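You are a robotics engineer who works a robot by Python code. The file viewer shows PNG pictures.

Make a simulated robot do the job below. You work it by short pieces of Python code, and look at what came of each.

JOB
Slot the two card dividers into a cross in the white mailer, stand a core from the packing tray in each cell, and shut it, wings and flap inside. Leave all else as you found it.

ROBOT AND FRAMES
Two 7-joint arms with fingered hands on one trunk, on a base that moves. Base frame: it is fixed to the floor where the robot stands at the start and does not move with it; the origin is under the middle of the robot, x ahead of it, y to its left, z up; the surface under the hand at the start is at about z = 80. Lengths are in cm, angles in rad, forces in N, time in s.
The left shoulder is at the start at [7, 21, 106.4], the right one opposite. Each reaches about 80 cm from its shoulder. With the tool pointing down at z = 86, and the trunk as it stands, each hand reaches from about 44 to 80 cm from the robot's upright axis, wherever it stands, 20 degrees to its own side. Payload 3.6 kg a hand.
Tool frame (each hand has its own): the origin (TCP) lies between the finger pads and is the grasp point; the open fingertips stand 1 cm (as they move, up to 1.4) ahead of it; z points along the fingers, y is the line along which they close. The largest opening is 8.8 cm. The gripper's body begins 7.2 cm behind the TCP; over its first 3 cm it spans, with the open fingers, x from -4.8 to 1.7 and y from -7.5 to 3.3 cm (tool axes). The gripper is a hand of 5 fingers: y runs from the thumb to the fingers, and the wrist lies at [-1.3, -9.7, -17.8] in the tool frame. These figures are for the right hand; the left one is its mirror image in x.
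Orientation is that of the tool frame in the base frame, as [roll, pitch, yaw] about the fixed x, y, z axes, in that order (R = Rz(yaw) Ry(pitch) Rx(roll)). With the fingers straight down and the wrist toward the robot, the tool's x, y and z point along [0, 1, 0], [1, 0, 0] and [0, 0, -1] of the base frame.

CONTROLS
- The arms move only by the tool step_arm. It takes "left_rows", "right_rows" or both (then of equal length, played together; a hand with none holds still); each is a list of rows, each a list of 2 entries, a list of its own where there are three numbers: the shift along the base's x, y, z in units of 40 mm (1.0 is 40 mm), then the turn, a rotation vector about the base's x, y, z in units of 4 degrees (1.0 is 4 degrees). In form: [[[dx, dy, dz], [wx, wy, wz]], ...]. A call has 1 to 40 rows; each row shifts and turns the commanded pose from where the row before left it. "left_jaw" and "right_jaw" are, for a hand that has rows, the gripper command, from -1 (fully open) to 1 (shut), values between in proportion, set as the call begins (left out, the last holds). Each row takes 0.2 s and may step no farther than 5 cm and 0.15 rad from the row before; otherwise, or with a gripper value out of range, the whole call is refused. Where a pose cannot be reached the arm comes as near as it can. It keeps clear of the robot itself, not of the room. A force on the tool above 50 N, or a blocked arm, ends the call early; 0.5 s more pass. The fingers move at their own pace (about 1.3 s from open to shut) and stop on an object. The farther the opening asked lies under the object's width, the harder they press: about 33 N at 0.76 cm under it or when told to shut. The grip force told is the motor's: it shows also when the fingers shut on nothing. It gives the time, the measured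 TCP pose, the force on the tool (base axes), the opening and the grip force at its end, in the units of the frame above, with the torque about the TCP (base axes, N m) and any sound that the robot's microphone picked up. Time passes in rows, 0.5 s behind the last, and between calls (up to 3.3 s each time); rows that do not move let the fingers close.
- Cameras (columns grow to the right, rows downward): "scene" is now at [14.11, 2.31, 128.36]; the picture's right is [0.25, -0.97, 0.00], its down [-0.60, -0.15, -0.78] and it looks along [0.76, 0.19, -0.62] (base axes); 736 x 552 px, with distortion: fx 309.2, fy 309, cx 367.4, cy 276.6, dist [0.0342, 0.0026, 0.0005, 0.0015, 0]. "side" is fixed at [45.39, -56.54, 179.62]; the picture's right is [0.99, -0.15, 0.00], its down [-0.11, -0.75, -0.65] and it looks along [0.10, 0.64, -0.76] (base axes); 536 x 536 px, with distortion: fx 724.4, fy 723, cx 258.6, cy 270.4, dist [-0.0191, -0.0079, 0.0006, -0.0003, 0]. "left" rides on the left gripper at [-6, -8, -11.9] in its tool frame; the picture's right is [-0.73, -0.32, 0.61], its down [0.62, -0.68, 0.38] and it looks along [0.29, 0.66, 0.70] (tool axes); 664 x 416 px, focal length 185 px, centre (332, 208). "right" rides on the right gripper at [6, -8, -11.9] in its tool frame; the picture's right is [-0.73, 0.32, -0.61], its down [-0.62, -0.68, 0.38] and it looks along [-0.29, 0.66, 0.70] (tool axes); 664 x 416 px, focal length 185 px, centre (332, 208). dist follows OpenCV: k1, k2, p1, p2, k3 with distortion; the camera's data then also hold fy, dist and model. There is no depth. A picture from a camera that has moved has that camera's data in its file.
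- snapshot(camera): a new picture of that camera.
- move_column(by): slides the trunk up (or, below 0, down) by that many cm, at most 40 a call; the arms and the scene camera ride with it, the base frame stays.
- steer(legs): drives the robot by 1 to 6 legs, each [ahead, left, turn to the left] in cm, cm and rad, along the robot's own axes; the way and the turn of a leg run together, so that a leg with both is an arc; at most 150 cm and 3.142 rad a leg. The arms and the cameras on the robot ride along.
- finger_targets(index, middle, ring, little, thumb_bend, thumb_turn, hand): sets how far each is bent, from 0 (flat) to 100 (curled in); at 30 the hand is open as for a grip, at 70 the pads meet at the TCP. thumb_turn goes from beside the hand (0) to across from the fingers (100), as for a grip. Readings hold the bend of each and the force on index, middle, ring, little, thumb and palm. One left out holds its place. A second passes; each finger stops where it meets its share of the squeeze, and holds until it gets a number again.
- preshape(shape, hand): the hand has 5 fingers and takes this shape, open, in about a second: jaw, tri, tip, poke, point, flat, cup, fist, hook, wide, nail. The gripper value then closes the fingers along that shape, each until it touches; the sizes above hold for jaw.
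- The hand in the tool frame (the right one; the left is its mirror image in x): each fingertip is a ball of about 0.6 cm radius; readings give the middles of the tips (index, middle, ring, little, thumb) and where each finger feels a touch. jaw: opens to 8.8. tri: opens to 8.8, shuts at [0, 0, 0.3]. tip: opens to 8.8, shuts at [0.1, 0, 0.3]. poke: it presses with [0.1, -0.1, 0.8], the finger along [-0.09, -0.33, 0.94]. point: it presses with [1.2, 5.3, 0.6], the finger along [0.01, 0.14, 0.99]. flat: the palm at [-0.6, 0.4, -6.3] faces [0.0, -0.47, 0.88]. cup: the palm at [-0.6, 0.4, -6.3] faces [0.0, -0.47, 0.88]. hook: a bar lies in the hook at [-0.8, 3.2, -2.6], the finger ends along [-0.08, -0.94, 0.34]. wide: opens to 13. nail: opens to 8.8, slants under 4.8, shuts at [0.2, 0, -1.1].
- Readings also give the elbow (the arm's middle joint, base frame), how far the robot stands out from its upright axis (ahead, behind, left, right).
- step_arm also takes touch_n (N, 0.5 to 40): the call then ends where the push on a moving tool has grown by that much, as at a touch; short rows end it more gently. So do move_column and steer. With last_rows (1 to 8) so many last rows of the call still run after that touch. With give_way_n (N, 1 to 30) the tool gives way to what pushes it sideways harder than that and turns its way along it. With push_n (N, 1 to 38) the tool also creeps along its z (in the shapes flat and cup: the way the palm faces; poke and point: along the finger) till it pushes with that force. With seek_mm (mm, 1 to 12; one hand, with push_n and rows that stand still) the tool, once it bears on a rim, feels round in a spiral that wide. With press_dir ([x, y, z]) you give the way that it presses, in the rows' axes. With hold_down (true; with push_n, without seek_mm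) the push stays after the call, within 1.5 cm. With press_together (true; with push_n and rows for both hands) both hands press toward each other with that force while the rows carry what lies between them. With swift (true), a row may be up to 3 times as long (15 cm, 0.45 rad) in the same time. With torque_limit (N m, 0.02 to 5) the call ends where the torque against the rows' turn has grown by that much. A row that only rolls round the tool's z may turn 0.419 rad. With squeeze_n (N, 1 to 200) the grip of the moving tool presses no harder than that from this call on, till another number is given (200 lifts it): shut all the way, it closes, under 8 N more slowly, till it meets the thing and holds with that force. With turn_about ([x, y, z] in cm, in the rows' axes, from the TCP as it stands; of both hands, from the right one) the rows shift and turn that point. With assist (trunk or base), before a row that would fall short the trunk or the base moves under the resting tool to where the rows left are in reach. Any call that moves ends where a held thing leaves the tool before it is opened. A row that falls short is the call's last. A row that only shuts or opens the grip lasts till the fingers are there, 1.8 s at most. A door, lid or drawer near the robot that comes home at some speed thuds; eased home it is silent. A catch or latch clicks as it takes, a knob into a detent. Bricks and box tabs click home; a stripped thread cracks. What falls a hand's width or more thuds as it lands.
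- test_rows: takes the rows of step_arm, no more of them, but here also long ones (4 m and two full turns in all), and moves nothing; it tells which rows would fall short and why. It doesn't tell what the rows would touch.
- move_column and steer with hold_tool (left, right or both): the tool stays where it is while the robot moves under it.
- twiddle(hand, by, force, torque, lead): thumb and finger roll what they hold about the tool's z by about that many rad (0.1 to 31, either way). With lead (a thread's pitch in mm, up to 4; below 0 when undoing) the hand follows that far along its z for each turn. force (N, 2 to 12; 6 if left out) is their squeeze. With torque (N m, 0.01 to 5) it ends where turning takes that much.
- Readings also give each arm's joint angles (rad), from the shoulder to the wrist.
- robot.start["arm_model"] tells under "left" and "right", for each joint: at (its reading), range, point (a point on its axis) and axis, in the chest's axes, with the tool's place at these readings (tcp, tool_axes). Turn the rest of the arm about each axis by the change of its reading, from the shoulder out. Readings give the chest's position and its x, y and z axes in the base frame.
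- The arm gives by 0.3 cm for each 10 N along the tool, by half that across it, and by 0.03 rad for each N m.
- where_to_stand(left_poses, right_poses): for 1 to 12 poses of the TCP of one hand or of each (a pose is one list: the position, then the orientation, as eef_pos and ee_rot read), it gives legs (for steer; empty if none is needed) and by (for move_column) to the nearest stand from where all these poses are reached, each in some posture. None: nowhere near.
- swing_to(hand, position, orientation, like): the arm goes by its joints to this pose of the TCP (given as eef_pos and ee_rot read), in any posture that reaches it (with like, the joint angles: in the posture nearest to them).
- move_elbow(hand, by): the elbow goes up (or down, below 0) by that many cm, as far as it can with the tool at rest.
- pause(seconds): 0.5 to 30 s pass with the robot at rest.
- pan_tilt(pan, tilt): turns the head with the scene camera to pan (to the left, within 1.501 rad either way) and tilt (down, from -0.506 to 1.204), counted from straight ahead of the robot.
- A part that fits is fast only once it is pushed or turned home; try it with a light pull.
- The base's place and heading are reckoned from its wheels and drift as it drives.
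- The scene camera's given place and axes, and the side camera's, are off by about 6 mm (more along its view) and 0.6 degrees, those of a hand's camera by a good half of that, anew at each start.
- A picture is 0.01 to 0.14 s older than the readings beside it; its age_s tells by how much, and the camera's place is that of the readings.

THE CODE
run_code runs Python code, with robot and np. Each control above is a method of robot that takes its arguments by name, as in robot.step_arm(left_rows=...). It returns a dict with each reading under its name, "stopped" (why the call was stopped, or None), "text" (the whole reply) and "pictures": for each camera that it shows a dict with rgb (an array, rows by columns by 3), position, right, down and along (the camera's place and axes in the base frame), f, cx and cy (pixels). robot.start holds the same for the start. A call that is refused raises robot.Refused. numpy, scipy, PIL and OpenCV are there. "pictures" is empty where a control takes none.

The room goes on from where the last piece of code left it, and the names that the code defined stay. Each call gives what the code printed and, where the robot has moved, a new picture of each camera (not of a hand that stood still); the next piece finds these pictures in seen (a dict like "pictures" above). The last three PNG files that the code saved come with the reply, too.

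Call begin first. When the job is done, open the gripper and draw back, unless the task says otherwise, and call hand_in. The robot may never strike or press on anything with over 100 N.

Request:
begin()

```text
The code runs in /workdir/runs/start0.
clock: 0.0
left_eef_pos: [48.43, 30.42, 92.67]
left_ee_rot: [-3.141, 0.001, 1.571]
left_force: [-0.6, -0.1, -0.3]
left_wrist_torque: [0.0, 0.03, 0.05]
left_opening: 8.76
left_grip_force: 0.0
left_shape: jaw
left_bend: [30.0, 30.0, 30.0, 30.0, 30.0, 97.0]
left_finger forces: [0.1, 0.0, 0.0, 0.0, 0.0, 0.0]
left_fingertips: [[-0.5, 4.89, 0.23], [0.87, 4.94, 0.26], [2.29, 5.01, 0.01], [3.56, 4.79, -1.61], [0.0, -4.98, 0.14]]
left_joint angles: [0.958, 1.272, -0.731, 2.159, 1.105, -1.408, 0.778]
left_elbow: [17.33, 49.65, 101.92]
right_eef_pos: [49.62, -11.51, 99.31]
right_ee_rot: [-3.141, 0.002, 1.571]
right_force: [-0.1, 0.0, -0.6]
right_wrist_torque: [0.01, 0.02, 0.0]
right_opening: 8.76
right_grip_force: 0.1
right_shape: jaw
right_bend: [30.0, 30.0, 30.0, 30.0, 30.0, 97.0]
right_finger forces: [0.1, 0.0, 0.0, 0.1, 0.0, 0.0]
right_fingertips: [[0.52, 4.9, 0.25], [-0.87, 5.01, 0.25], [-2.33, 5.01, -0.01], [-3.62, 4.83, -1.57], [0.0, -4.96, 0.09]]
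right_joint angles: [1.995, 0.763, -1.693, 2.08, 1.292, -1.412, 1.351]
right_elbow: [29.11, -40.46, 116.1]
trunk travel left (down, up): [-60.0, 34.0]
robot x, y, heading: [-0.02, 0.01, -0.003]
stands out: [56.0, 26.7, 57.2, 46.5]
chest position: [0.37, 0.06, 106.42]
chest axes: [[1.0, 0.0, -0.0025], [0.0, 1.0, -0.0006], [0.0025, 0.0006, 1.0]]
head pan, tilt: [0.248, 0.67]
at 0 s; pictures: scene, right, left, side
```

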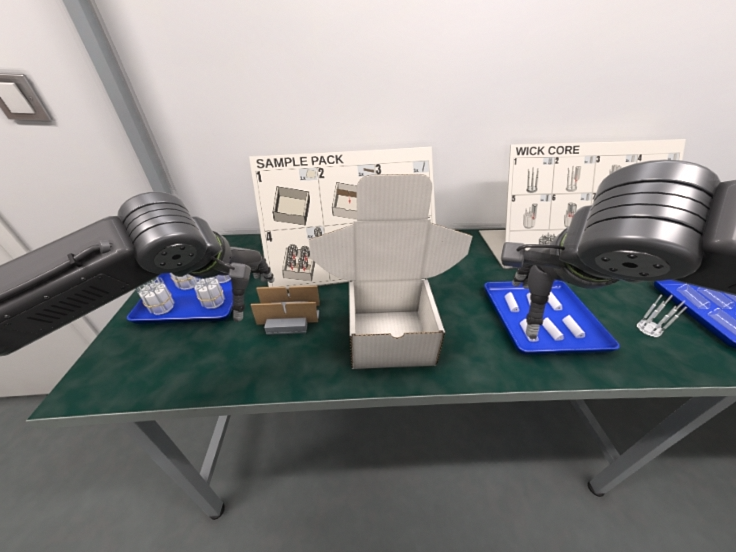

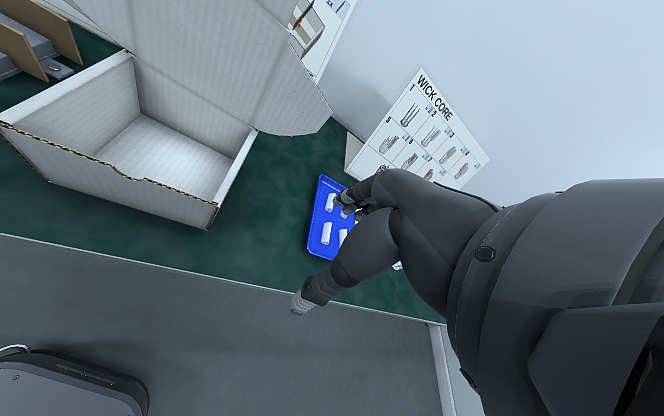

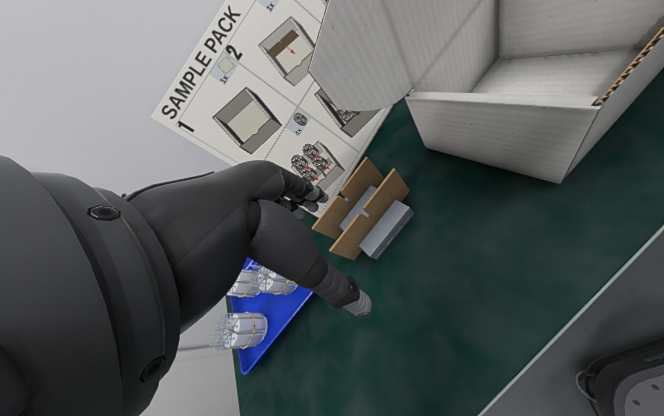

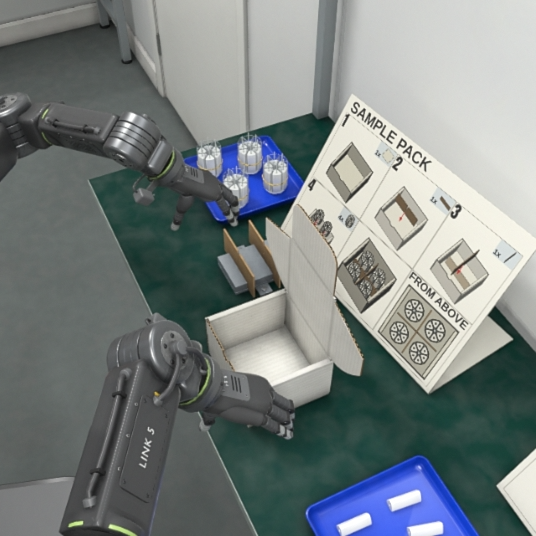

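```python
import cv2, json
from PIL import Image
print(robot.start.keys())
for k,p in robot.start['pictures'].items():
    print(k,{a:(b if a!='rgb' else b.shape) for a,b in p.items()})
print(robot.start['arm_model'])
def crop(p,box,s,name):
    im=Image.fromarray(p['rgb'] if isinstance(p,dict) else p).crop(box)
    im=im.resize((int(im.width*s),int(im.height*s)),Image.BICUBIC); im.save(name)
P0=robot.start['pictures']
crop(P0['side'],(170,90,536,420),3,'a.png')
crop(P0['scene'],(110,130,490,390),3,'b.png')
crop(P0['left'],(190,0,490,400),3,'c.png')
```

```text
dict_keys(['stopped', 'text', 'clock', 'left_eef_pos', 'left_ee_rot', 'left_force', 'left_wrist_torque', 'left_opening', 'left_grip_force', 'left_shape', 'left_bend', 'left_finger forces', 'left_fingertips', 'left_joint angles', 'left_elbow', 'right_eef_pos', 'right_ee_rot', 'right_force', 'right_wrist_torque', 'right_opening', 'right_grip_force', 'right_shape', 'right_bend', 'right_finger forces', 'right_fingertips', 'right_joint angles', 'right_elbow', 'trunk travel left (down, up)', 'robot x, y, heading', 'stands out', 'chest position', 'chest axes', 'head pan, tilt', 'pictures', 'arm_model'])
scene {'position': array([ 14.11,   2.31, 128.36]), 'right': array([ 0.2459, -0.9693,  0.    ]), 'down': array([-0.6038, -0.1532, -0.7823]), 'along': array([ 0.7582,  0.1924, -0.623 ]), 'f': 309.2, 'cx': 367.4, 'cy': 276.6, 'fy': 309.0, 'dist': array([0.0342, 0.0026, 0.0005, 0.0015, 0.    ]), 'model': 'radial', 'age_s': 0.092, 'rgb': (552, 736, 3)}
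right {'position': array([ 41.45,  -5.66, 111.02]), 'right': array([ 0.3236, -0.7252,  0.6076]), 'down': array([-0.6818, -0.624 , -0.3817]), 'along': array([ 0.656 , -0.2908, -0.6965]), 'f': 184.7, 'cx': 332.0, 'cy': 208.0, 'age_s': 0.097, 'rgb': (416, 664, 3)}
left {'position': array([ 40.48,  24.34, 104.36]), 'right': array([-0.3237, -0.7265, -0.6062]), 'down': array([-0.6817,  0.6234, -0.383 ]), 'along': array([ 0.6561,  0.2892, -0.697 ]), 'f': 184.7, 'cx': 332.0, 'cy': 208.0, 'age_s': 0.092, 'rgb': (416, 664, 3)}
side {'position': array([ 45.39, -56.54, 179.62]), 'right': array([ 0.9887, -0.1497,  0.    ]), 'down': array([-0.114 , -0.753 , -0.6481]), 'along': array([ 0.097 ,  0.6408, -0.7616]), 'f': 724.4, 'cx': 258.6, 'cy': 270.4, 'fy': 723.0, 'dist': array([-0.0191, -0.0079,  0.0006, -0.0003,  0.    ]), 'model': 'radial', 'age_s': 0.101, 'rgb': (536, 536, 3)}
{'left': {'at': [0.95906, 1.27304, -0.73129, 2.15862, 1.10549, -1.40918, 0.77859], 'range': [[-1.15192, 2.96706], [-0.40143, 2.56563], [-2.56563, 2.56563], [0.03491, 2.51327], [-2.86234, 2.86234], [-1.41372, 1.41372], [-3.00197, 3.00197]], 'point': [[6.74, 14.17, 0.04], [6.74, 20.96, 0.04], [8.95, 29.76, -1.49], [16.88, 49.72, -4.37], [25.12, 45.26, -1.62], [38.12, 31.53, 4.25], [41.45, 31.53, -0.13]], 'axis': [[0.0, -1.0, -0.0006], [0.5723, -0.0005, 0.82], [-0.2406, -0.9561, 0.1673], [0.2012, -0.2177, -0.955], [-0.6568, 0.6934, -0.2965], [-0.5592, -0.7116, -0.4254], [-0.605, -0.0005, 0.7962]], 'slides': [False, False, False, False, False, False, False], 'tcp': [47.88, 30.28, -13.5], 'tool_axes': [[0.0001, 1.0, 0.0007], [1.0, -0.0001, 0.004], [0.004, 0.0007, -1.0]]}, 'right': {'at': [1.99474, 0.76288, -1.69349, 2.08078, 1.29189, -1.41232, 1.35071], 'range': [[-1.15192, 2.96706], [-0.40143, 2.56563], [-2.56563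, 2.56563], [0.03491, 2.51327], [-2.86234, 2.86234], [-1.41372, 1.41372], [-3.00197, 3.00197]], 'point': [[6.74, -14.3, 0.02], [6.74, -21.1, 0.02], [12.79, -27.46, 2.77], [28.89, -40.21, 9.68], [34.02, -31.97, 10.73], [39.32, -12.89, 10.83], [42.64, -12.89, 6.45]], 'axis': [[0.0, -1.0, -0.0006], [0.4136, 0.0006, -0.9104], [0.6582, -0.6911, 0.2986], [-0.3336, 0.0878, 0.9386], [0.2677, 0.9635, 0.005], [0.7772, -0.219, 0.59], [0.6046, -0.0001, -0.7965]], 'slides': [False, False, False, False, False, False, False], 'tcp': [49.07, -11.63, -6.92], 'tool_axes': [[0.0007, 1.0, 0.0004], [1.0, -0.0007, 0.0035], [0.0035, 0.0004, -1.0]]}}
at 0 s; pictures: a.png, b.png, c.png
```

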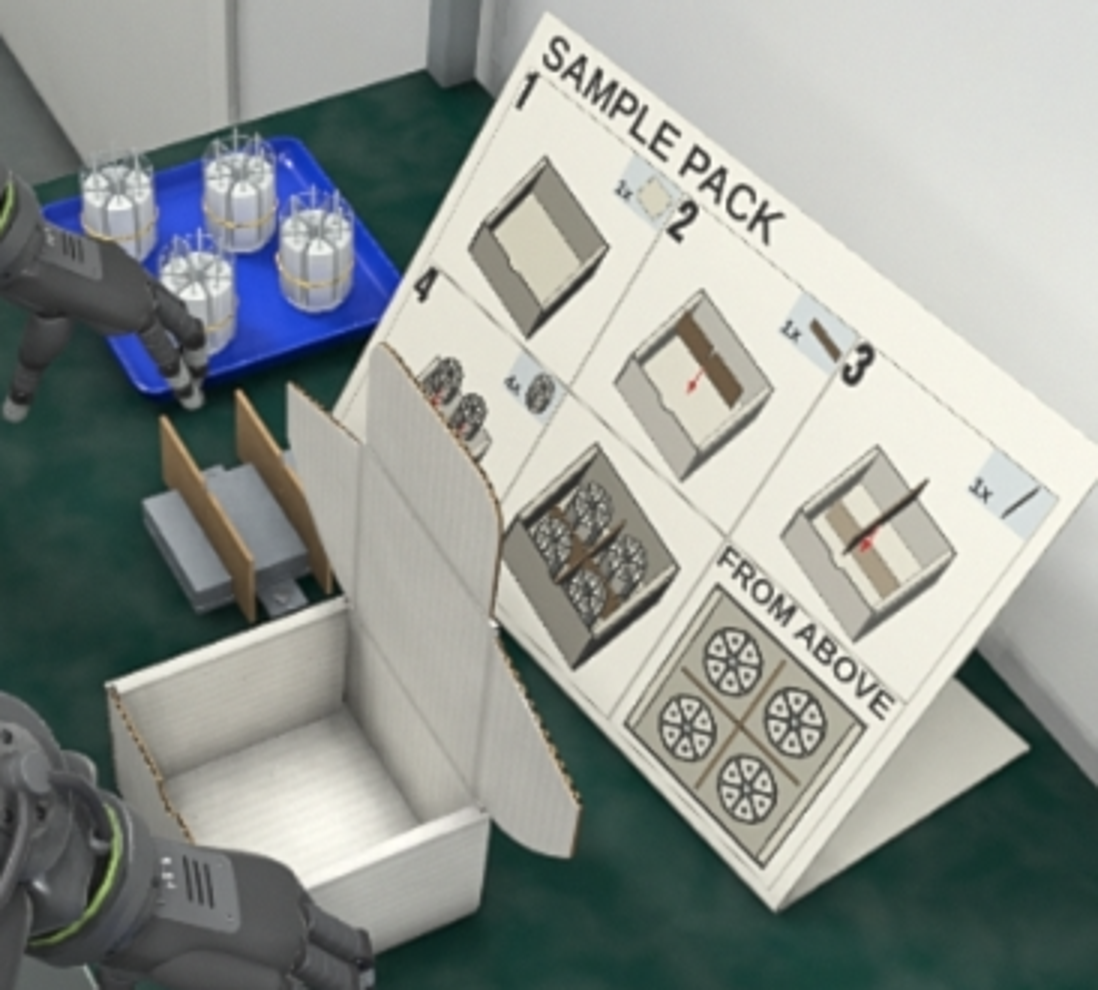

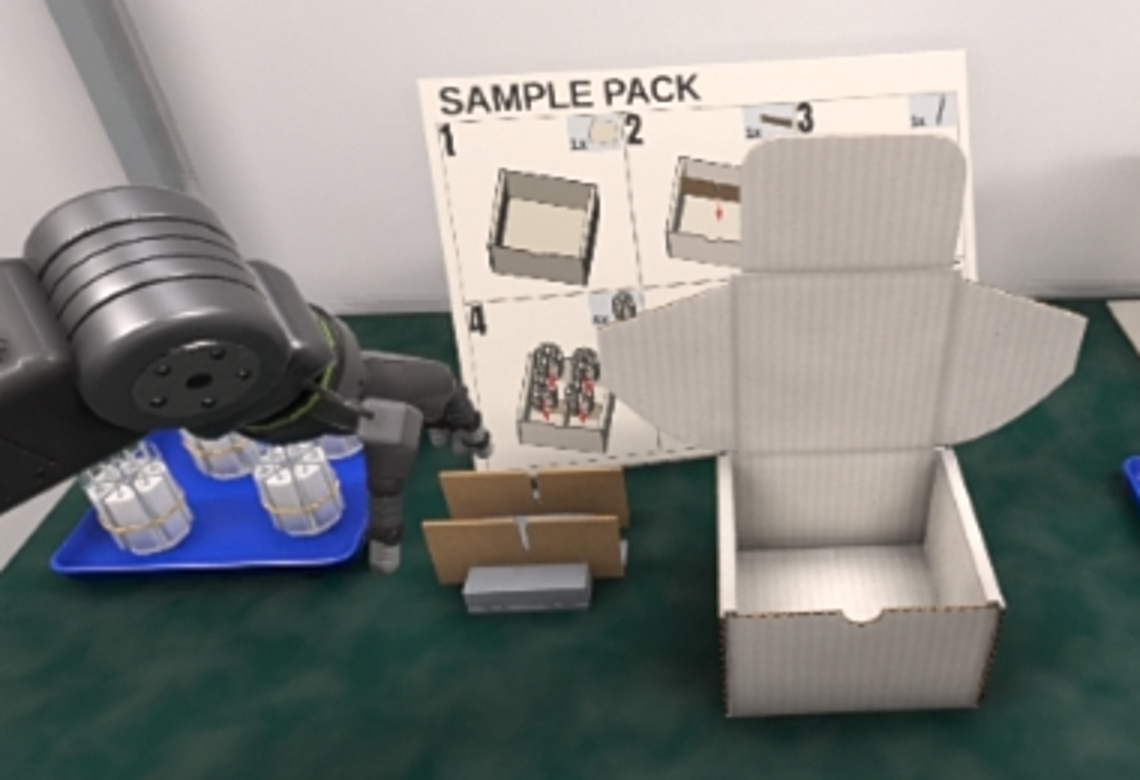

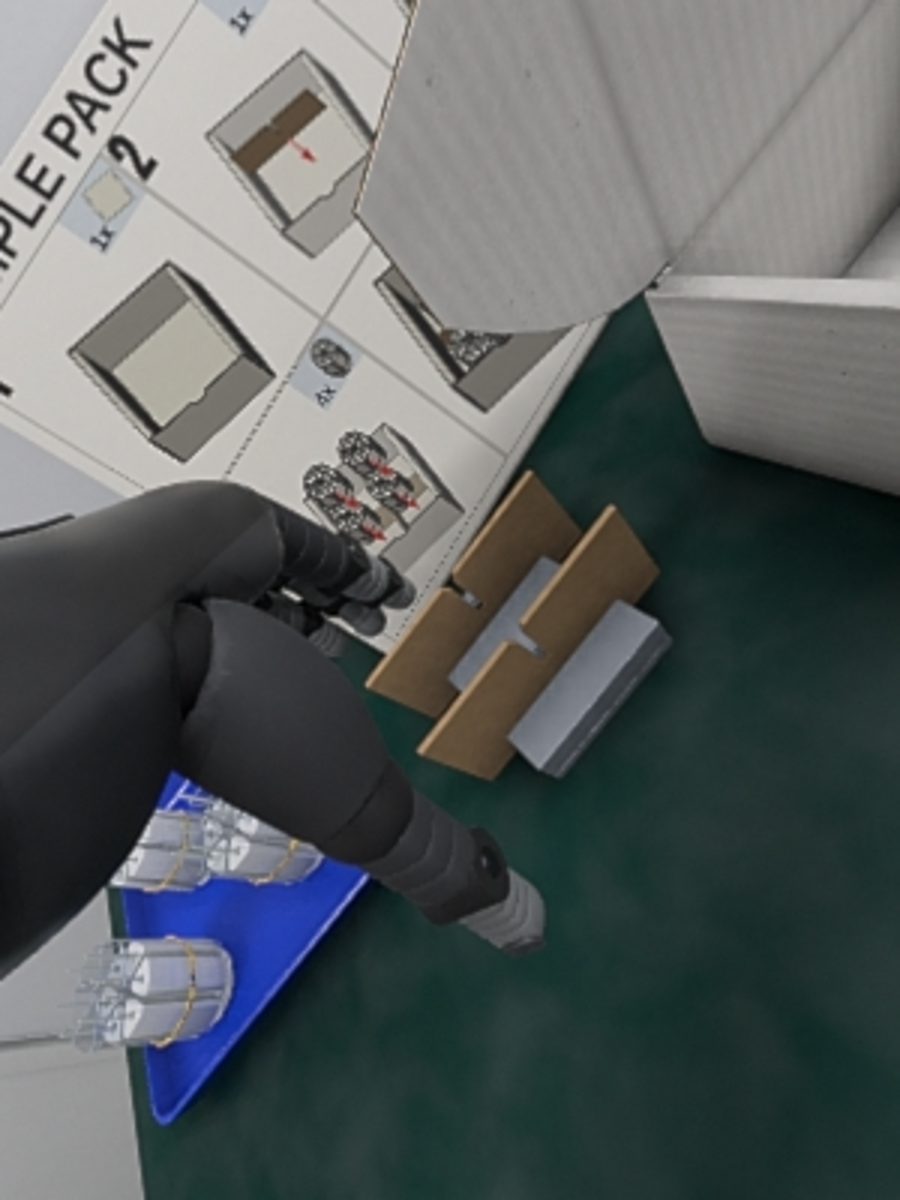

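```python
from scipy.spatial.transform import Rotation as Rot
from scipy.optimize import least_squares
np.set_printoptions(precision=2,suppress=True,linewidth=160)
def Kd(p):
    K=np.array([[p['f'],0,p['cx']],[0,p.get('fy',p['f']),p['cy']],[0,0,1.]])
    d=np.array(p.get('dist',np.zeros(5)),float)
    return K,d
def camR(p): return np.array([p['right'],p['down'],p['along']],float)
def ray(p,uv):
    K,d=Kd(p)
    n=cv2.undistortPoints(np.array([[uv]],float),K,d)[0,0]
    v=camR(p).T@np.array([n[0],n[1],1.]); return np.array(p['position'],float),v/np.linalg.norm(v)
def proj(p,X):
    K,d=Kd(p); X=np.atleast_2d(np.array(X,float))
    Xc=(X-p['position'])@camR(p).T
    return cv2.projectPoints(Xc,np.zeros(3),np.zeros(3),K,d)[0][:,0]
def onz(p,uv,z):
    o,v=ray(p,uv); return o+v*(z-o[2])/v[2]
def onplane(p,uv,p0,n):
    o,v=ray(p,uv); n=np.array(n,float); return o+v*((np.array(p0)-o)@n)/(v@n)
def tri(*obs):
    A=np.zeros((3,3));b=np.zeros(3);rs=[]
    for p,uv in obs:
        o,v=ray(p,uv);M=np.eye(3)-np.outer(v,v);A+=M;b+=M@o;rs.append((o,M))
    X=np.linalg.solve(A,b)
    return X,np.array([np.linalg.norm(M@(X-o)) for o,M in rs])
def gcrop(p,box,s,name,step=10,pts=None,lines=None):
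    from PIL import ImageDraw
    im=Image.fromarray(p['rgb']).crop(box)
    im=im.resize((int(im.width*s),int(im.height*s)),Image.BICUBIC)
    d=ImageDraw.Draw(im)
    f=lambda u,v:((u+0.5-box[0])*s,(v+0.5-box[1])*s)
    if step:
      for u in range((box[0]//step+1)*step,box[2],step):
        x,_=f(u,0); d.line([(x,0),(x,8)],fill=(255,0,0)); d.text((x+2,8),str(u),fill=(255,0,0))
      for v in range((box[1]//step+1)*step,box[3],step):
        _,y=f(0,v); d.line([(0,y),(8,y)],fill=(255,0,0)); d.text((9,y-5),str(v),fill=(255,0,0))
      for u in range((box[0]//step+1)*step,box[2],step):
        for v in range((box[1]//step+1)*step,box[3],step):
            x,y=f(u,v); d.ellipse([x-1,y-1,x+1,y+1],fill=(255,0,255))
    if pts is not None:
        for uv in proj(p,pts):
            x,y=f(*uv); d.ellipse([x-3,y-3,x+3,y+3],outline=(0,255,0))
    if lines is not None:
        for a,b in lines:
            a=np.array(a,float);b=np.array(b,float)
            uv=proj(p,[a+(b-a)*t for t in np.linspace(0,1,8)])
            d.line([f(*q) for q in uv],fill=(255,0,0),width=1)
    im.save(name)
S=P0['scene'];D=P0['side'];L=P0['left'];R_=P0['right']
a=lambda x,y:(170+x/3-.5,90+y/3-.5)
b=lambda x,y:(110+x/3-.5,130+y/3-.5)
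c=lambda x,y:(190+x/3-.5,0+y/3-.5)
print('box FL top',tri((D,a(110,685)),(S,b(722,612))))
print('box BL top',tri((D,a(345,597)),(S,b(720,455)),(L,c(648,290))))
print('box BR top',tri((D,a(488,815)),(S,b(952,448))))
print('box inner BL floor',tri((D,a(345,707)),(S,b(738,548))))
print('box FR top',tri((R_,(218,205)),(S,b(1003,604))))
print('box FR bot',tri((R_,(207,230)),(S,b(980,707))))
print('box FL bot',tri((L,(561,183)),(S,b(727,716))))
print('div1 L top',tri((D,a(165,417)),(S,b(423,522)),(L,c(420,750))))
print('div1 R top',tri((D,a(252,562)),(S,b(617,517)),(L,c(612,507))))
print('div1 R bot',tri((D,a(254,620)),(S,b(624,576)),(L,c(660,572))))
print('div2 L top',tri((D,a(240,392)),(S,b(441,473)),(L,c(368,684))))
print('div2 R top',tri((S,b(622,467)),(L,c(530,472))))
print('wing L tip',tri((D,a(290,383)),(S,b(598,325))))
print('wing R tip',tri((D,a(580,800)),(S,b(1087,318))))
print('wing R tip2',tri((D,a(573,856)),(S,b(1075,372))))
print('lid R top',tri((D,a(494,622)),(S,b(960,268))))
print('lid L top',tri((D,a(366,445)),(S,b(738,272))))
```

```text
box FL top (array([47.73, 13.53, 87.01]), array([0.62, 0.62]))
box BL top (array([60.47, 16.64, 88.66]), array([0.85, 1.14, 0.69]))
box BR top (array([65.76,  2.24, 87.31]), array([0.59, 0.59]))
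box inner BL floor (array([61.19, 16.58, 78.26]), array([0.71, 0.71]))
box FR top (array([51.67, -1.8 , 88.11]), array([0.3, 0.3]))
box FR bot (array([51.59, -1.83, 78.62]), array([0.33, 0.33]))
box FL bot (array([45.91, 13.01, 81.12]), array([0.38, 0.38]))
div1 L top (array([53.17, 35.91, 84.15]), array([0.94, 1.01, 0.51]))
div1 R top (array([56.37, 22.8 , 85.02]), array([0.8 , 1.16, 0.63]))
div1 R bot (array([56.36, 22.9 , 79.21]), array([0.62, 1.17, 0.66]))
div2 L top (array([57.88, 37.06, 84.58]), array([1.03, 1.06, 0.63]))
div2 R top (array([57.99, 23.93, 88.35]), array([0.24, 0.24]))
wing L tip (array([58.84, 24.2 , 97.87]), array([0.86, 0.86]))
wing R tip (array([67.6 , -4.52, 97.9 ]), array([0.36, 0.36]))
wing R tip2 (array([67.74, -4.7 , 93.66]), array([0.47, 0.47]))
lid R top (array([ 65.1 ,   3.46, 101.54]), array([0.48, 0.48]))
lid L top (array([ 61.36,  15.95, 101.31]), array([0.81, 0.81]))
at 0 s; pictures: none, as the robot has not moved
```

```python
import time
ST={'r':robot.start}
LOG=[]
def upd(r):
    ST['r']=r; return r
def pose(h,r=None):
    r=r or ST['r']
    return np.array(r[h+'_eef_pos'],float),Rot.from_euler('xyz',r[h+'_ee_rot']).as_matrix()
def mkrows(p0,R0,p1,R1,n=None,v=2.5,w=0.1):
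    dp=np.array(p1,float)-p0; rv=Rot.from_matrix(R1@R0.T).as_rotvec()
    if n is None: n=max(1,int(np.ceil(max(np.linalg.norm(dp)/v,np.linalg.norm(rv)/w))))
    return [[(dp/n/4).tolist(),(np.degrees(rv)/n/4).tolist()] for _ in range(n)]
def nrows(p0,R0,p1,R1,v,w): return len(mkrows(p0,R0,p1,R1,None,v,w))
Z=[[0,0,0],[0,0,0]]
def show(r,hs=('left','right')):
    s='t=%.1f stopped=%s'%(r['clock'],r['stopped'])
    for h in hs:
        s+='\n %s p=%s rot=%s F=%s open=%.2f grip=%.1f ff=%s'%(h[0],np.array(r[h+'_eef_pos']),np.round(r[h+'_ee_rot'],3).tolist(),np.array(r[h+'_force']),r[h+'_opening'],r[h+'_grip_force'],r[h+'_finger forces'])
    for k in r:
        if 'sound' in k or 'hear' in k: s+='\n %s: %s'%(k,r[k])
    print(s)
def go(left=None,right=None,v=2.5,w=0.1,quiet=False,extra=0,**kw):
    T={}
    for h,t in (('left',left),('right',right)):
        if t is not None:
            p0,R0=pose(h); p1=p0 if t[0] is None else np.array(t[0],float); R1=R0 if (len(t)<2 or t[1] is None) else t[1]
            T[h]=(p0,R0,p1,R1)
    n=max(nrows(*T[h],v,w) for h in T)
    rows={h:mkrows(*T[h],n)+[Z]*extra for h in T}
    n+=extra
    for i in range(0,n,40):
        r=upd(robot.step_arm(**{h+'_rows':rows[h][i:i+40] for h in T},**kw))
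        if r['stopped']: break
    if not quiet: show(r,tuple(T))
    for h in T:
        p,Rm=pose(h); e=np.linalg.norm(p-T[h][2]); ea=np.linalg.norm(Rot.from_matrix(Rm@T[h][3].T).as_rotvec())
        if e>0.3 or ea>0.03: print('  !',h,'off by %.2f cm %.3f rad'%(e,ea), r['text'].split('\n')[-1][:300])
    return r
def test(h,*wps):
    p0,R0=pose(h); rows=[]
    for p1,R1 in wps:
        rows+=mkrows(p0,R0,p1,R1,1); p0,R0=np.array(p1,float),R1
    r=robot.test_rows(**{h+'_rows':rows}); print(r['text']); return r
Rz=lambda a:Rot.from_euler('z',a,degrees=True).as_matrix()
Ry=lambda a:Rot.from_euler('y',a,degrees=True).as_matrix()
Rx=lambda a:Rot.from_euler('x',a,degrees=True).as_matrix()
RD=np.array([[0,1,0],[1,0,0],[0,0,-1.]])
def snap(*cams):
    out={}
    for cn in cams:
        r=robot.snapshot(camera=cn); out[cn]=r['pictures'][cn]
    return out
VIEWS=[]
def keep(r,tag=''):
    VIEWS.append(dict(tag=tag,r={k:v for k,v in r.items() if k!='pictures'},pics=r['pictures'])); return len(VIEWS)-1
keep(robot.start,'start')
r=go(left=([48,34,102],RD),right=([48,-16,102],RD),extra=2)
print(r['text']); keep(r)
```

```text
t=2.5 stopped=None
 l p=[ 47.71  33.83 102.04] rot=[-3.141, 0.002, 1.571] F=[-0.6 -0.4  0.2] open=8.76 grip=0.2 ff=[0.1, 0.1, 0.1, 0.1, 0.1, 0.0]
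 r p=[ 47.91 -16.05 102.01] rot=[-3.141, 0.002, 1.571] F=[ 0.5 -0.2 -0.1] open=8.76 grip=0.1 ff=[0.0, 0.0, 0.0, 0.1, 0.0, 0.0]
  ! left off by 0.34 cm 0.002 rad head pan, tilt: [0.248, 0.67]
clock: 2.5
left_eef_pos: [47.71, 33.83, 102.04]
left_ee_rot: [-3.141, 0.002, 1.571]
left_force: [-0.6, -0.4, 0.2]
left_mean force: [-0.07, 0.1, -0.12]
left_wrist_torque: [0.02, 0.0, 0.02]
left_opening: 8.76
left_grip_force: 0.2
left_shape: jaw
left_bend: [30.0, 30.0, 30.0, 30.0, 30.0, 97.0]
left_finger forces: [0.1, 0.1, 0.1, 0.1, 0.1, 0.0]
left_fingertips: [[-0.5, 4.89, 0.23], [0.87, 4.94, 0.26], [2.29, 5.01, 0.01], [3.56, 4.79, -1.61], [0.0, -4.98, 0.14]]
left_joint angles: [1.822, 1.37, -1.386, 2.03, 1.412, -1.424, 0.665]
left_elbow: [15.58, 50.48, 109.06]
right_eef_pos: [47.91, -16.05, 102.01]
right_ee_rot: [-3.141, 0.002, 1.571]
right_force: [0.5, -0.2, -0.1]
right_mean force: [-0.14, -0.06, 0.12]
right_wrist_torque: [0.04, -0.01, 0.0]
right_opening: 8.76
right_grip_force: 0.1
right_shape: jaw
right_bend: [30.0, 30.0, 30.0, 30.0, 30.0, 97.0]
right_finger forces: [0.0, 0.0, 0.0, 0.1, 0.0, 0.0]
right_fingertips: [[0.52, 4.9, 0.25], [-0.87, 5.01, 0.25], [-2.33, 5.01, -0.01], [-3.62, 4.83, -1.57], [0.0, -4.96, 0.09]]
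right_joint angles: [2.206, 0.901, -1.827, 2.131, 1.421, -1.351, 1.25]
right_elbow: [24.44, -43.33, 118.3]
left joints allow a turn about the tool's z of: [1.222, 0.0]
right joints allow a turn about the tool's z of: [1.222, -1.92]
trunk travel left (down, up): [-60.0, 34.0]
robot x, y, heading: [-0.02, 0.01, -0.003]
stands out: [54.3, 26.7, 57.3, 50.0]
chest position: [0.32, -0.0, 106.32]
chest axes: [[1.0, 0.0, -0.0022], [0.0, 1.0, -0.0005], [0.0022, 0.0005, 1.0]]
head pan, tilt: [0.248, 0.67]
at 2 s; pictures: scene, right, left, side
```

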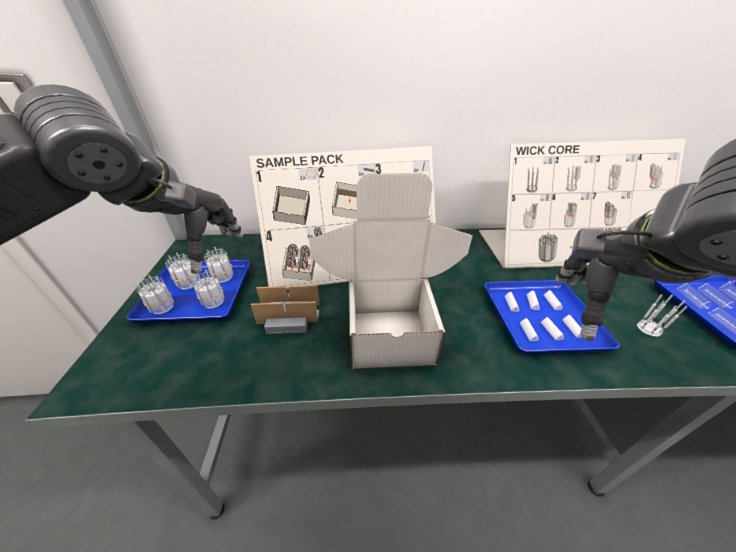

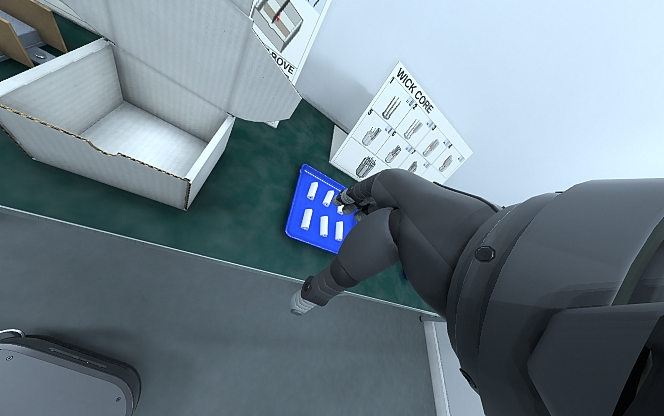

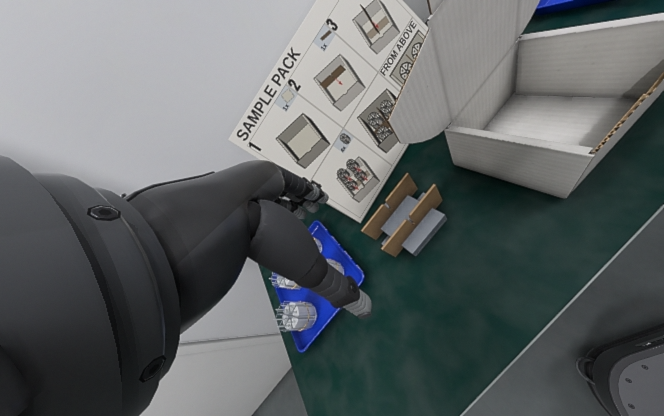

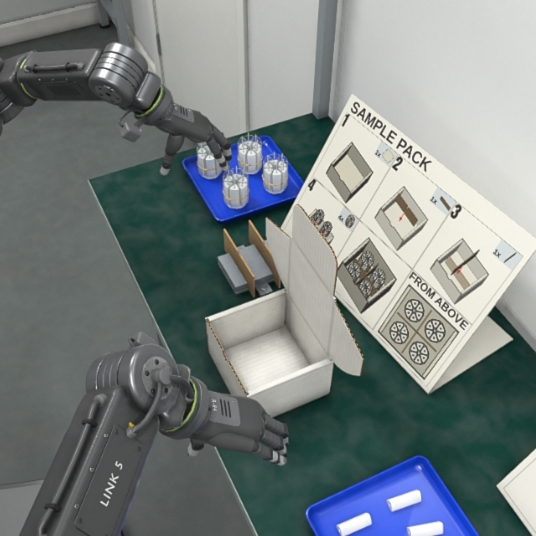

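```python
AM=robot.start['arm_model']
def fk_chest(h,q,allpts=False):
    m=AM[h]; Rm=np.eye(3); t=np.zeros(3); pts=[]; axs=[]
    for i in range(7):
        pt=np.array(m['point'][i]); ax=np.array(m['axis'][i]); ax=ax/np.linalg.norm(ax)
        pts.append(Rm@pt+t); axs.append(Rm@ax)
        Ri=Rot.from_rotvec(ax*(q[i]-m['at'][i])).as_matrix()
        t=Rm@(pt-Ri@pt)+t; Rm=Rm@Ri
    p=Rm@np.array(m['tcp'])+t; Rt=Rm@np.array(m['tool_axes']).T
    return (p,Rt,np.array(pts),np.array(axs)) if allpts else (p,Rt)
def chest(r=None):
    r=r or ST['r']; return np.array(r['chest position']),np.array(r['chest axes']).T
for h in ('left','right'):
    c0,Rc=chest(); p,Rt=fk_chest(h,ST['r'][h+'_joint angles']); print(c0+Rc@p,pose(h)[0])
r=upd(robot.move_column(by=14)); show(r)
r=upd(robot.pan_tilt(pan=0.3,tilt=0.9)); print(r['chest position'], r['pictures'].keys())
```

```text
[ 47.56  33.7  102.21] [ 47.71  33.83 102.04]
[ 47.76 -16.19 102.25] [ 47.91 -16.05 102.01]
t=4.9 stopped=None
 l p=[ 47.59  33.88 115.99] rot=[-3.141, 0.002, 1.571] F=[0.7 1.  0.8] open=8.76 grip=0.1 ff=[0.0, 0.0, 0.0, 0.0, 0.1, 0.0]
 r p=[ 47.95 -16.09 116.04] rot=[-3.139, 0.002, 1.571] F=[ 0.7 -0.7 -0.2] open=8.76 grip=0.0 ff=[0.0, 0.0, 0.0, 0.0, 0.1, 0.0]
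[0.23, 0.02, 120.26] dict_keys([])
at 6 s; pictures: scene, right, left, side
```

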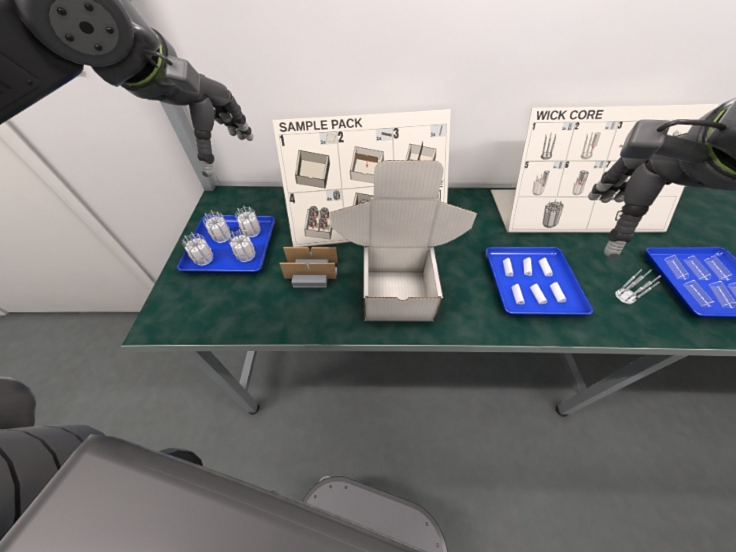

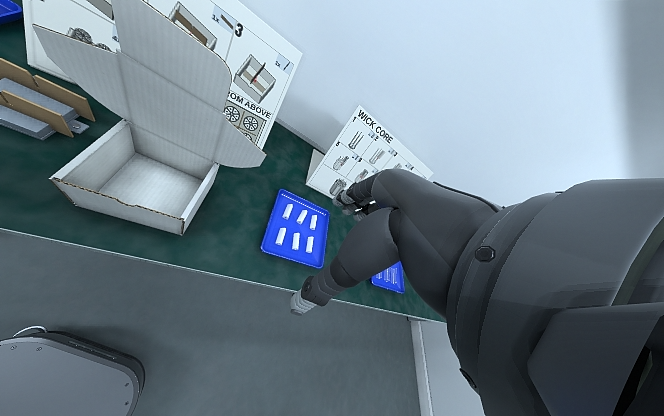

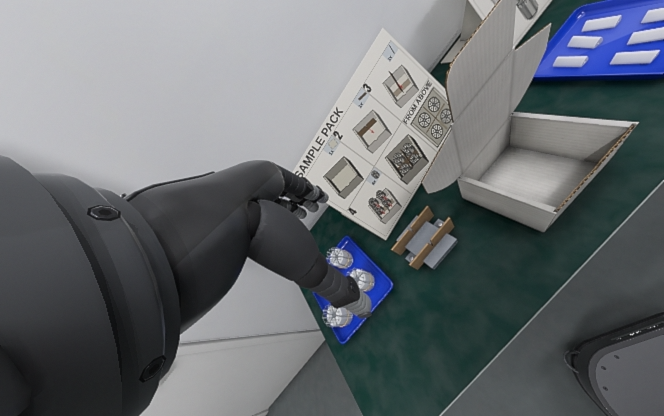

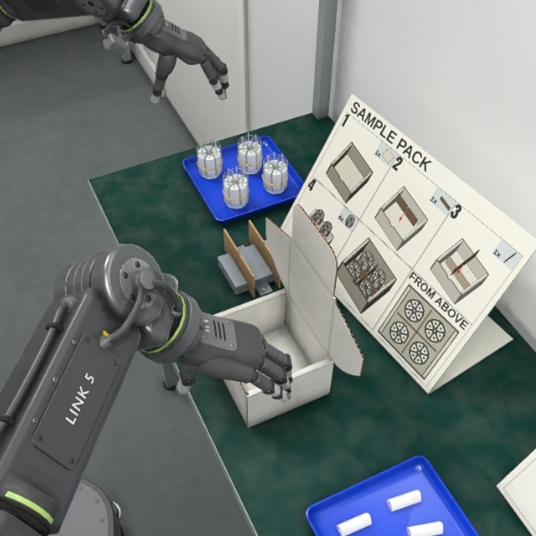

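```python
def keepnow(tag,cams):
    pics={}
    for cn in cams:
        r=robot.snapshot(camera=cn); pics[cn]=r['pictures'][cn]
    rr=dict(ST['r']); 
    if 'left_eef_pos' in r: rr.update(r)
    rr['pictures']=pics
    return keep(rr,tag)
i=keepnow('up',['scene','left','right','side']); print(i)
r=go(left=([50,36,95],Rz(16)@RD),right=([46,-20,104],RD),extra=2); print(keep(r))
print(r['left_joint angles'],r['right_joint angles'])
crop(r['pictures']['left'],(300,100,520,300),5,'a.png')
```

```text
2
t=8.7 stopped=None
 l p=[49.86 36.14 94.75] rot=[3.142, -0.001, 1.848] F=[-0.2  0.   0.4] open=8.76 grip=0.1 ff=[0.1, 0.0, 0.1, 0.0, 0.1, 0.0]
 r p=[ 45.93 -19.87 103.93] rot=[-3.141, 0.002, 1.571] F=[-0.8  0.  -0.4] open=8.76 grip=0.1 ff=[0.0, 0.0, 0.1, 0.0, 0.1, 0.0]
  ! left off by 0.32 cm 0.002 rad head pan, tilt: [0.302, 0.901]
3
[1.499, 1.358, -1.745, 2.032, 0.836, -1.044, 1.196] [2.112, 1.056, -2.124, 2.328, 1.058, -1.161, 1.398]
Traceback (most recent call last):
  File "code5", line 13, in <module>
    crop(r['pictures']['left'],(300,100,520,300),5,'a.png')
         ~~~~~~~~~~~~~^^^^^^^^
KeyError: 'left'
at 9 s; pictures: scene, right, left, side
```

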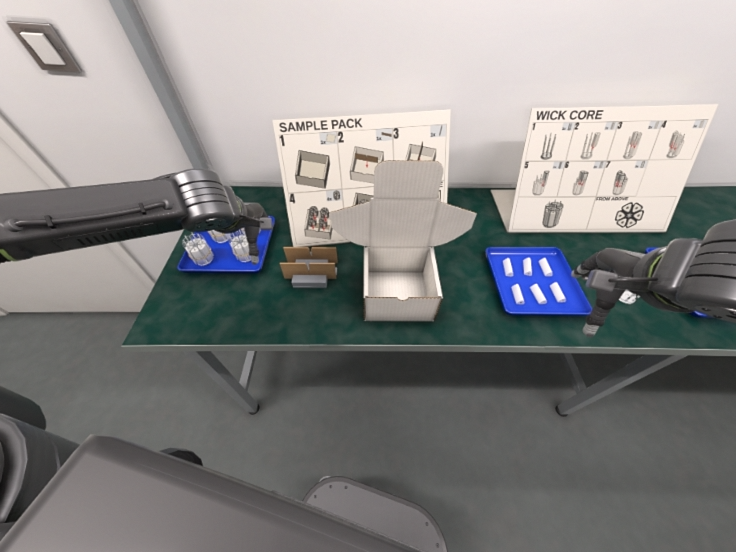

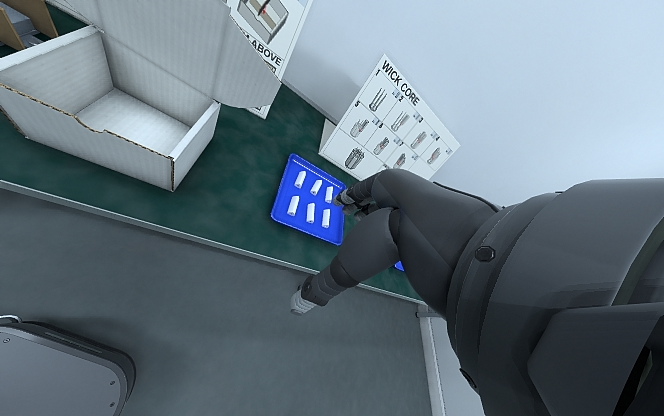

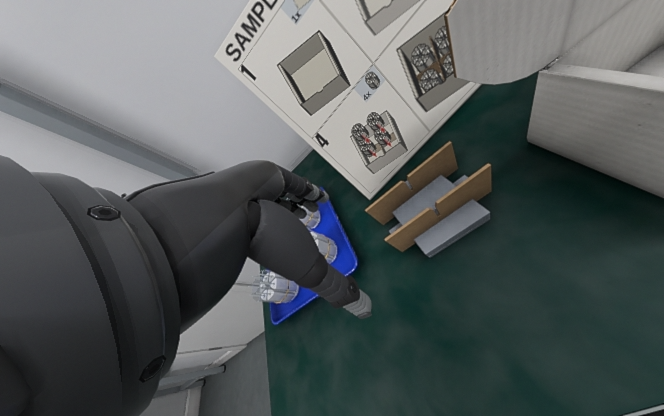

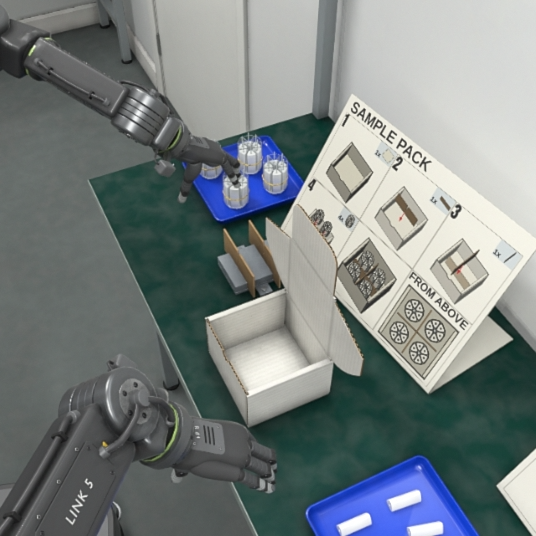

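```python
VIEWS.pop(3)
print(keepnow('v3',['scene','left','right','side']))
poses=[(([48,28,97],Rz(0)@Ry(-20)@RD),([50,-12,103],Rz(35)@Ry(-15)@RD)),
       (([50,42,100],Rz(-25)@Ry(-15)@RD),([46,2,105],Rz(30)@Ry(-25)@RD)),
       (([47,33,104],Rz(35)@Ry(-30)@RD),([48,-8,108],Rz(55)@Ry(-20)@RD))]
for l,rr in poses:
    r=go(left=l,right=rr,extra=3); print(keepnow('cal',['scene','left','right','side']))
Image.fromarray(np.vstack([np.hstack([VIEWS[i]['pics']['left']['rgb'],VIEWS[i]['pics']['right']['rgb']]) for i in (4,5)])).save('a.png')
crop(VIEWS[4]['pics']['left'],(300,150,500,350),5,'b.png')
```

```text
3
t=10.7 stopped=None
 l p=[47.91 27.71 97.16] rot=[2.793, -0.004, 1.576] F=[ 1.  -0.1  0.5] open=8.76 grip=0.1 ff=[0.0, 0.0, 0.0, 0.0, 0.0, 0.0]
 r p=[ 49.89 -12.25 103.05] rot=[2.879, -0.001, 2.182] F=[-0.3 -0.8  0.1] open=8.78 grip=0.1 ff=[0.1, 0.0, 0.0, 0.0, 0.0, 0.1]
  ! left off by 0.34 cm 0.007 rad head pan, tilt: [0.302, 0.901]
4
t=13.1 stopped=None
 l p=[ 50.03  42.06 100.1 ] rot=[2.88, 0.006, 1.135] F=[-0.5  0.8  0.1] open=8.76 grip=0.0 ff=[0.0, 0.0, 0.1, 0.0, 0.0, 0.0]
 r p=[ 46.08   2.27 105.08] rot=[2.705, -0.005, 2.092] F=[ 0.4 -0.4  0.2] open=8.78 grip=0.1 ff=[0.0, 0.0, 0.0, 0.0, 0.0, 0.0]
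5
t=15.6 stopped=None
 l p=[ 47.62  34.55 103.5 ] rot=[2.658, -0.022, 2.018] F=[ 1.2 -0.6 -0.7] open=8.76 grip=0.1 ff=[0.1, 0.1, 0.0, 0.0, 0.0, 0.1]
 r p=[ 47.82  -7.07 107.79] rot=[2.782, 0.002, 2.488] F=[0.9 0.3 0. ] open=8.78 grip=0.0 ff=[0.0, 0.0, 0.0, 0.0, 0.0, 0.0]
  ! left off by 1.74 cm 0.169 rad head pan, tilt: [0.302, 0.901]
  ! right off by 0.97 cm 0.044 rad head pan, tilt: [0.302, 0.901]
6
at 16 s; pictures: scene, right, left, side, a.png, b.png
```

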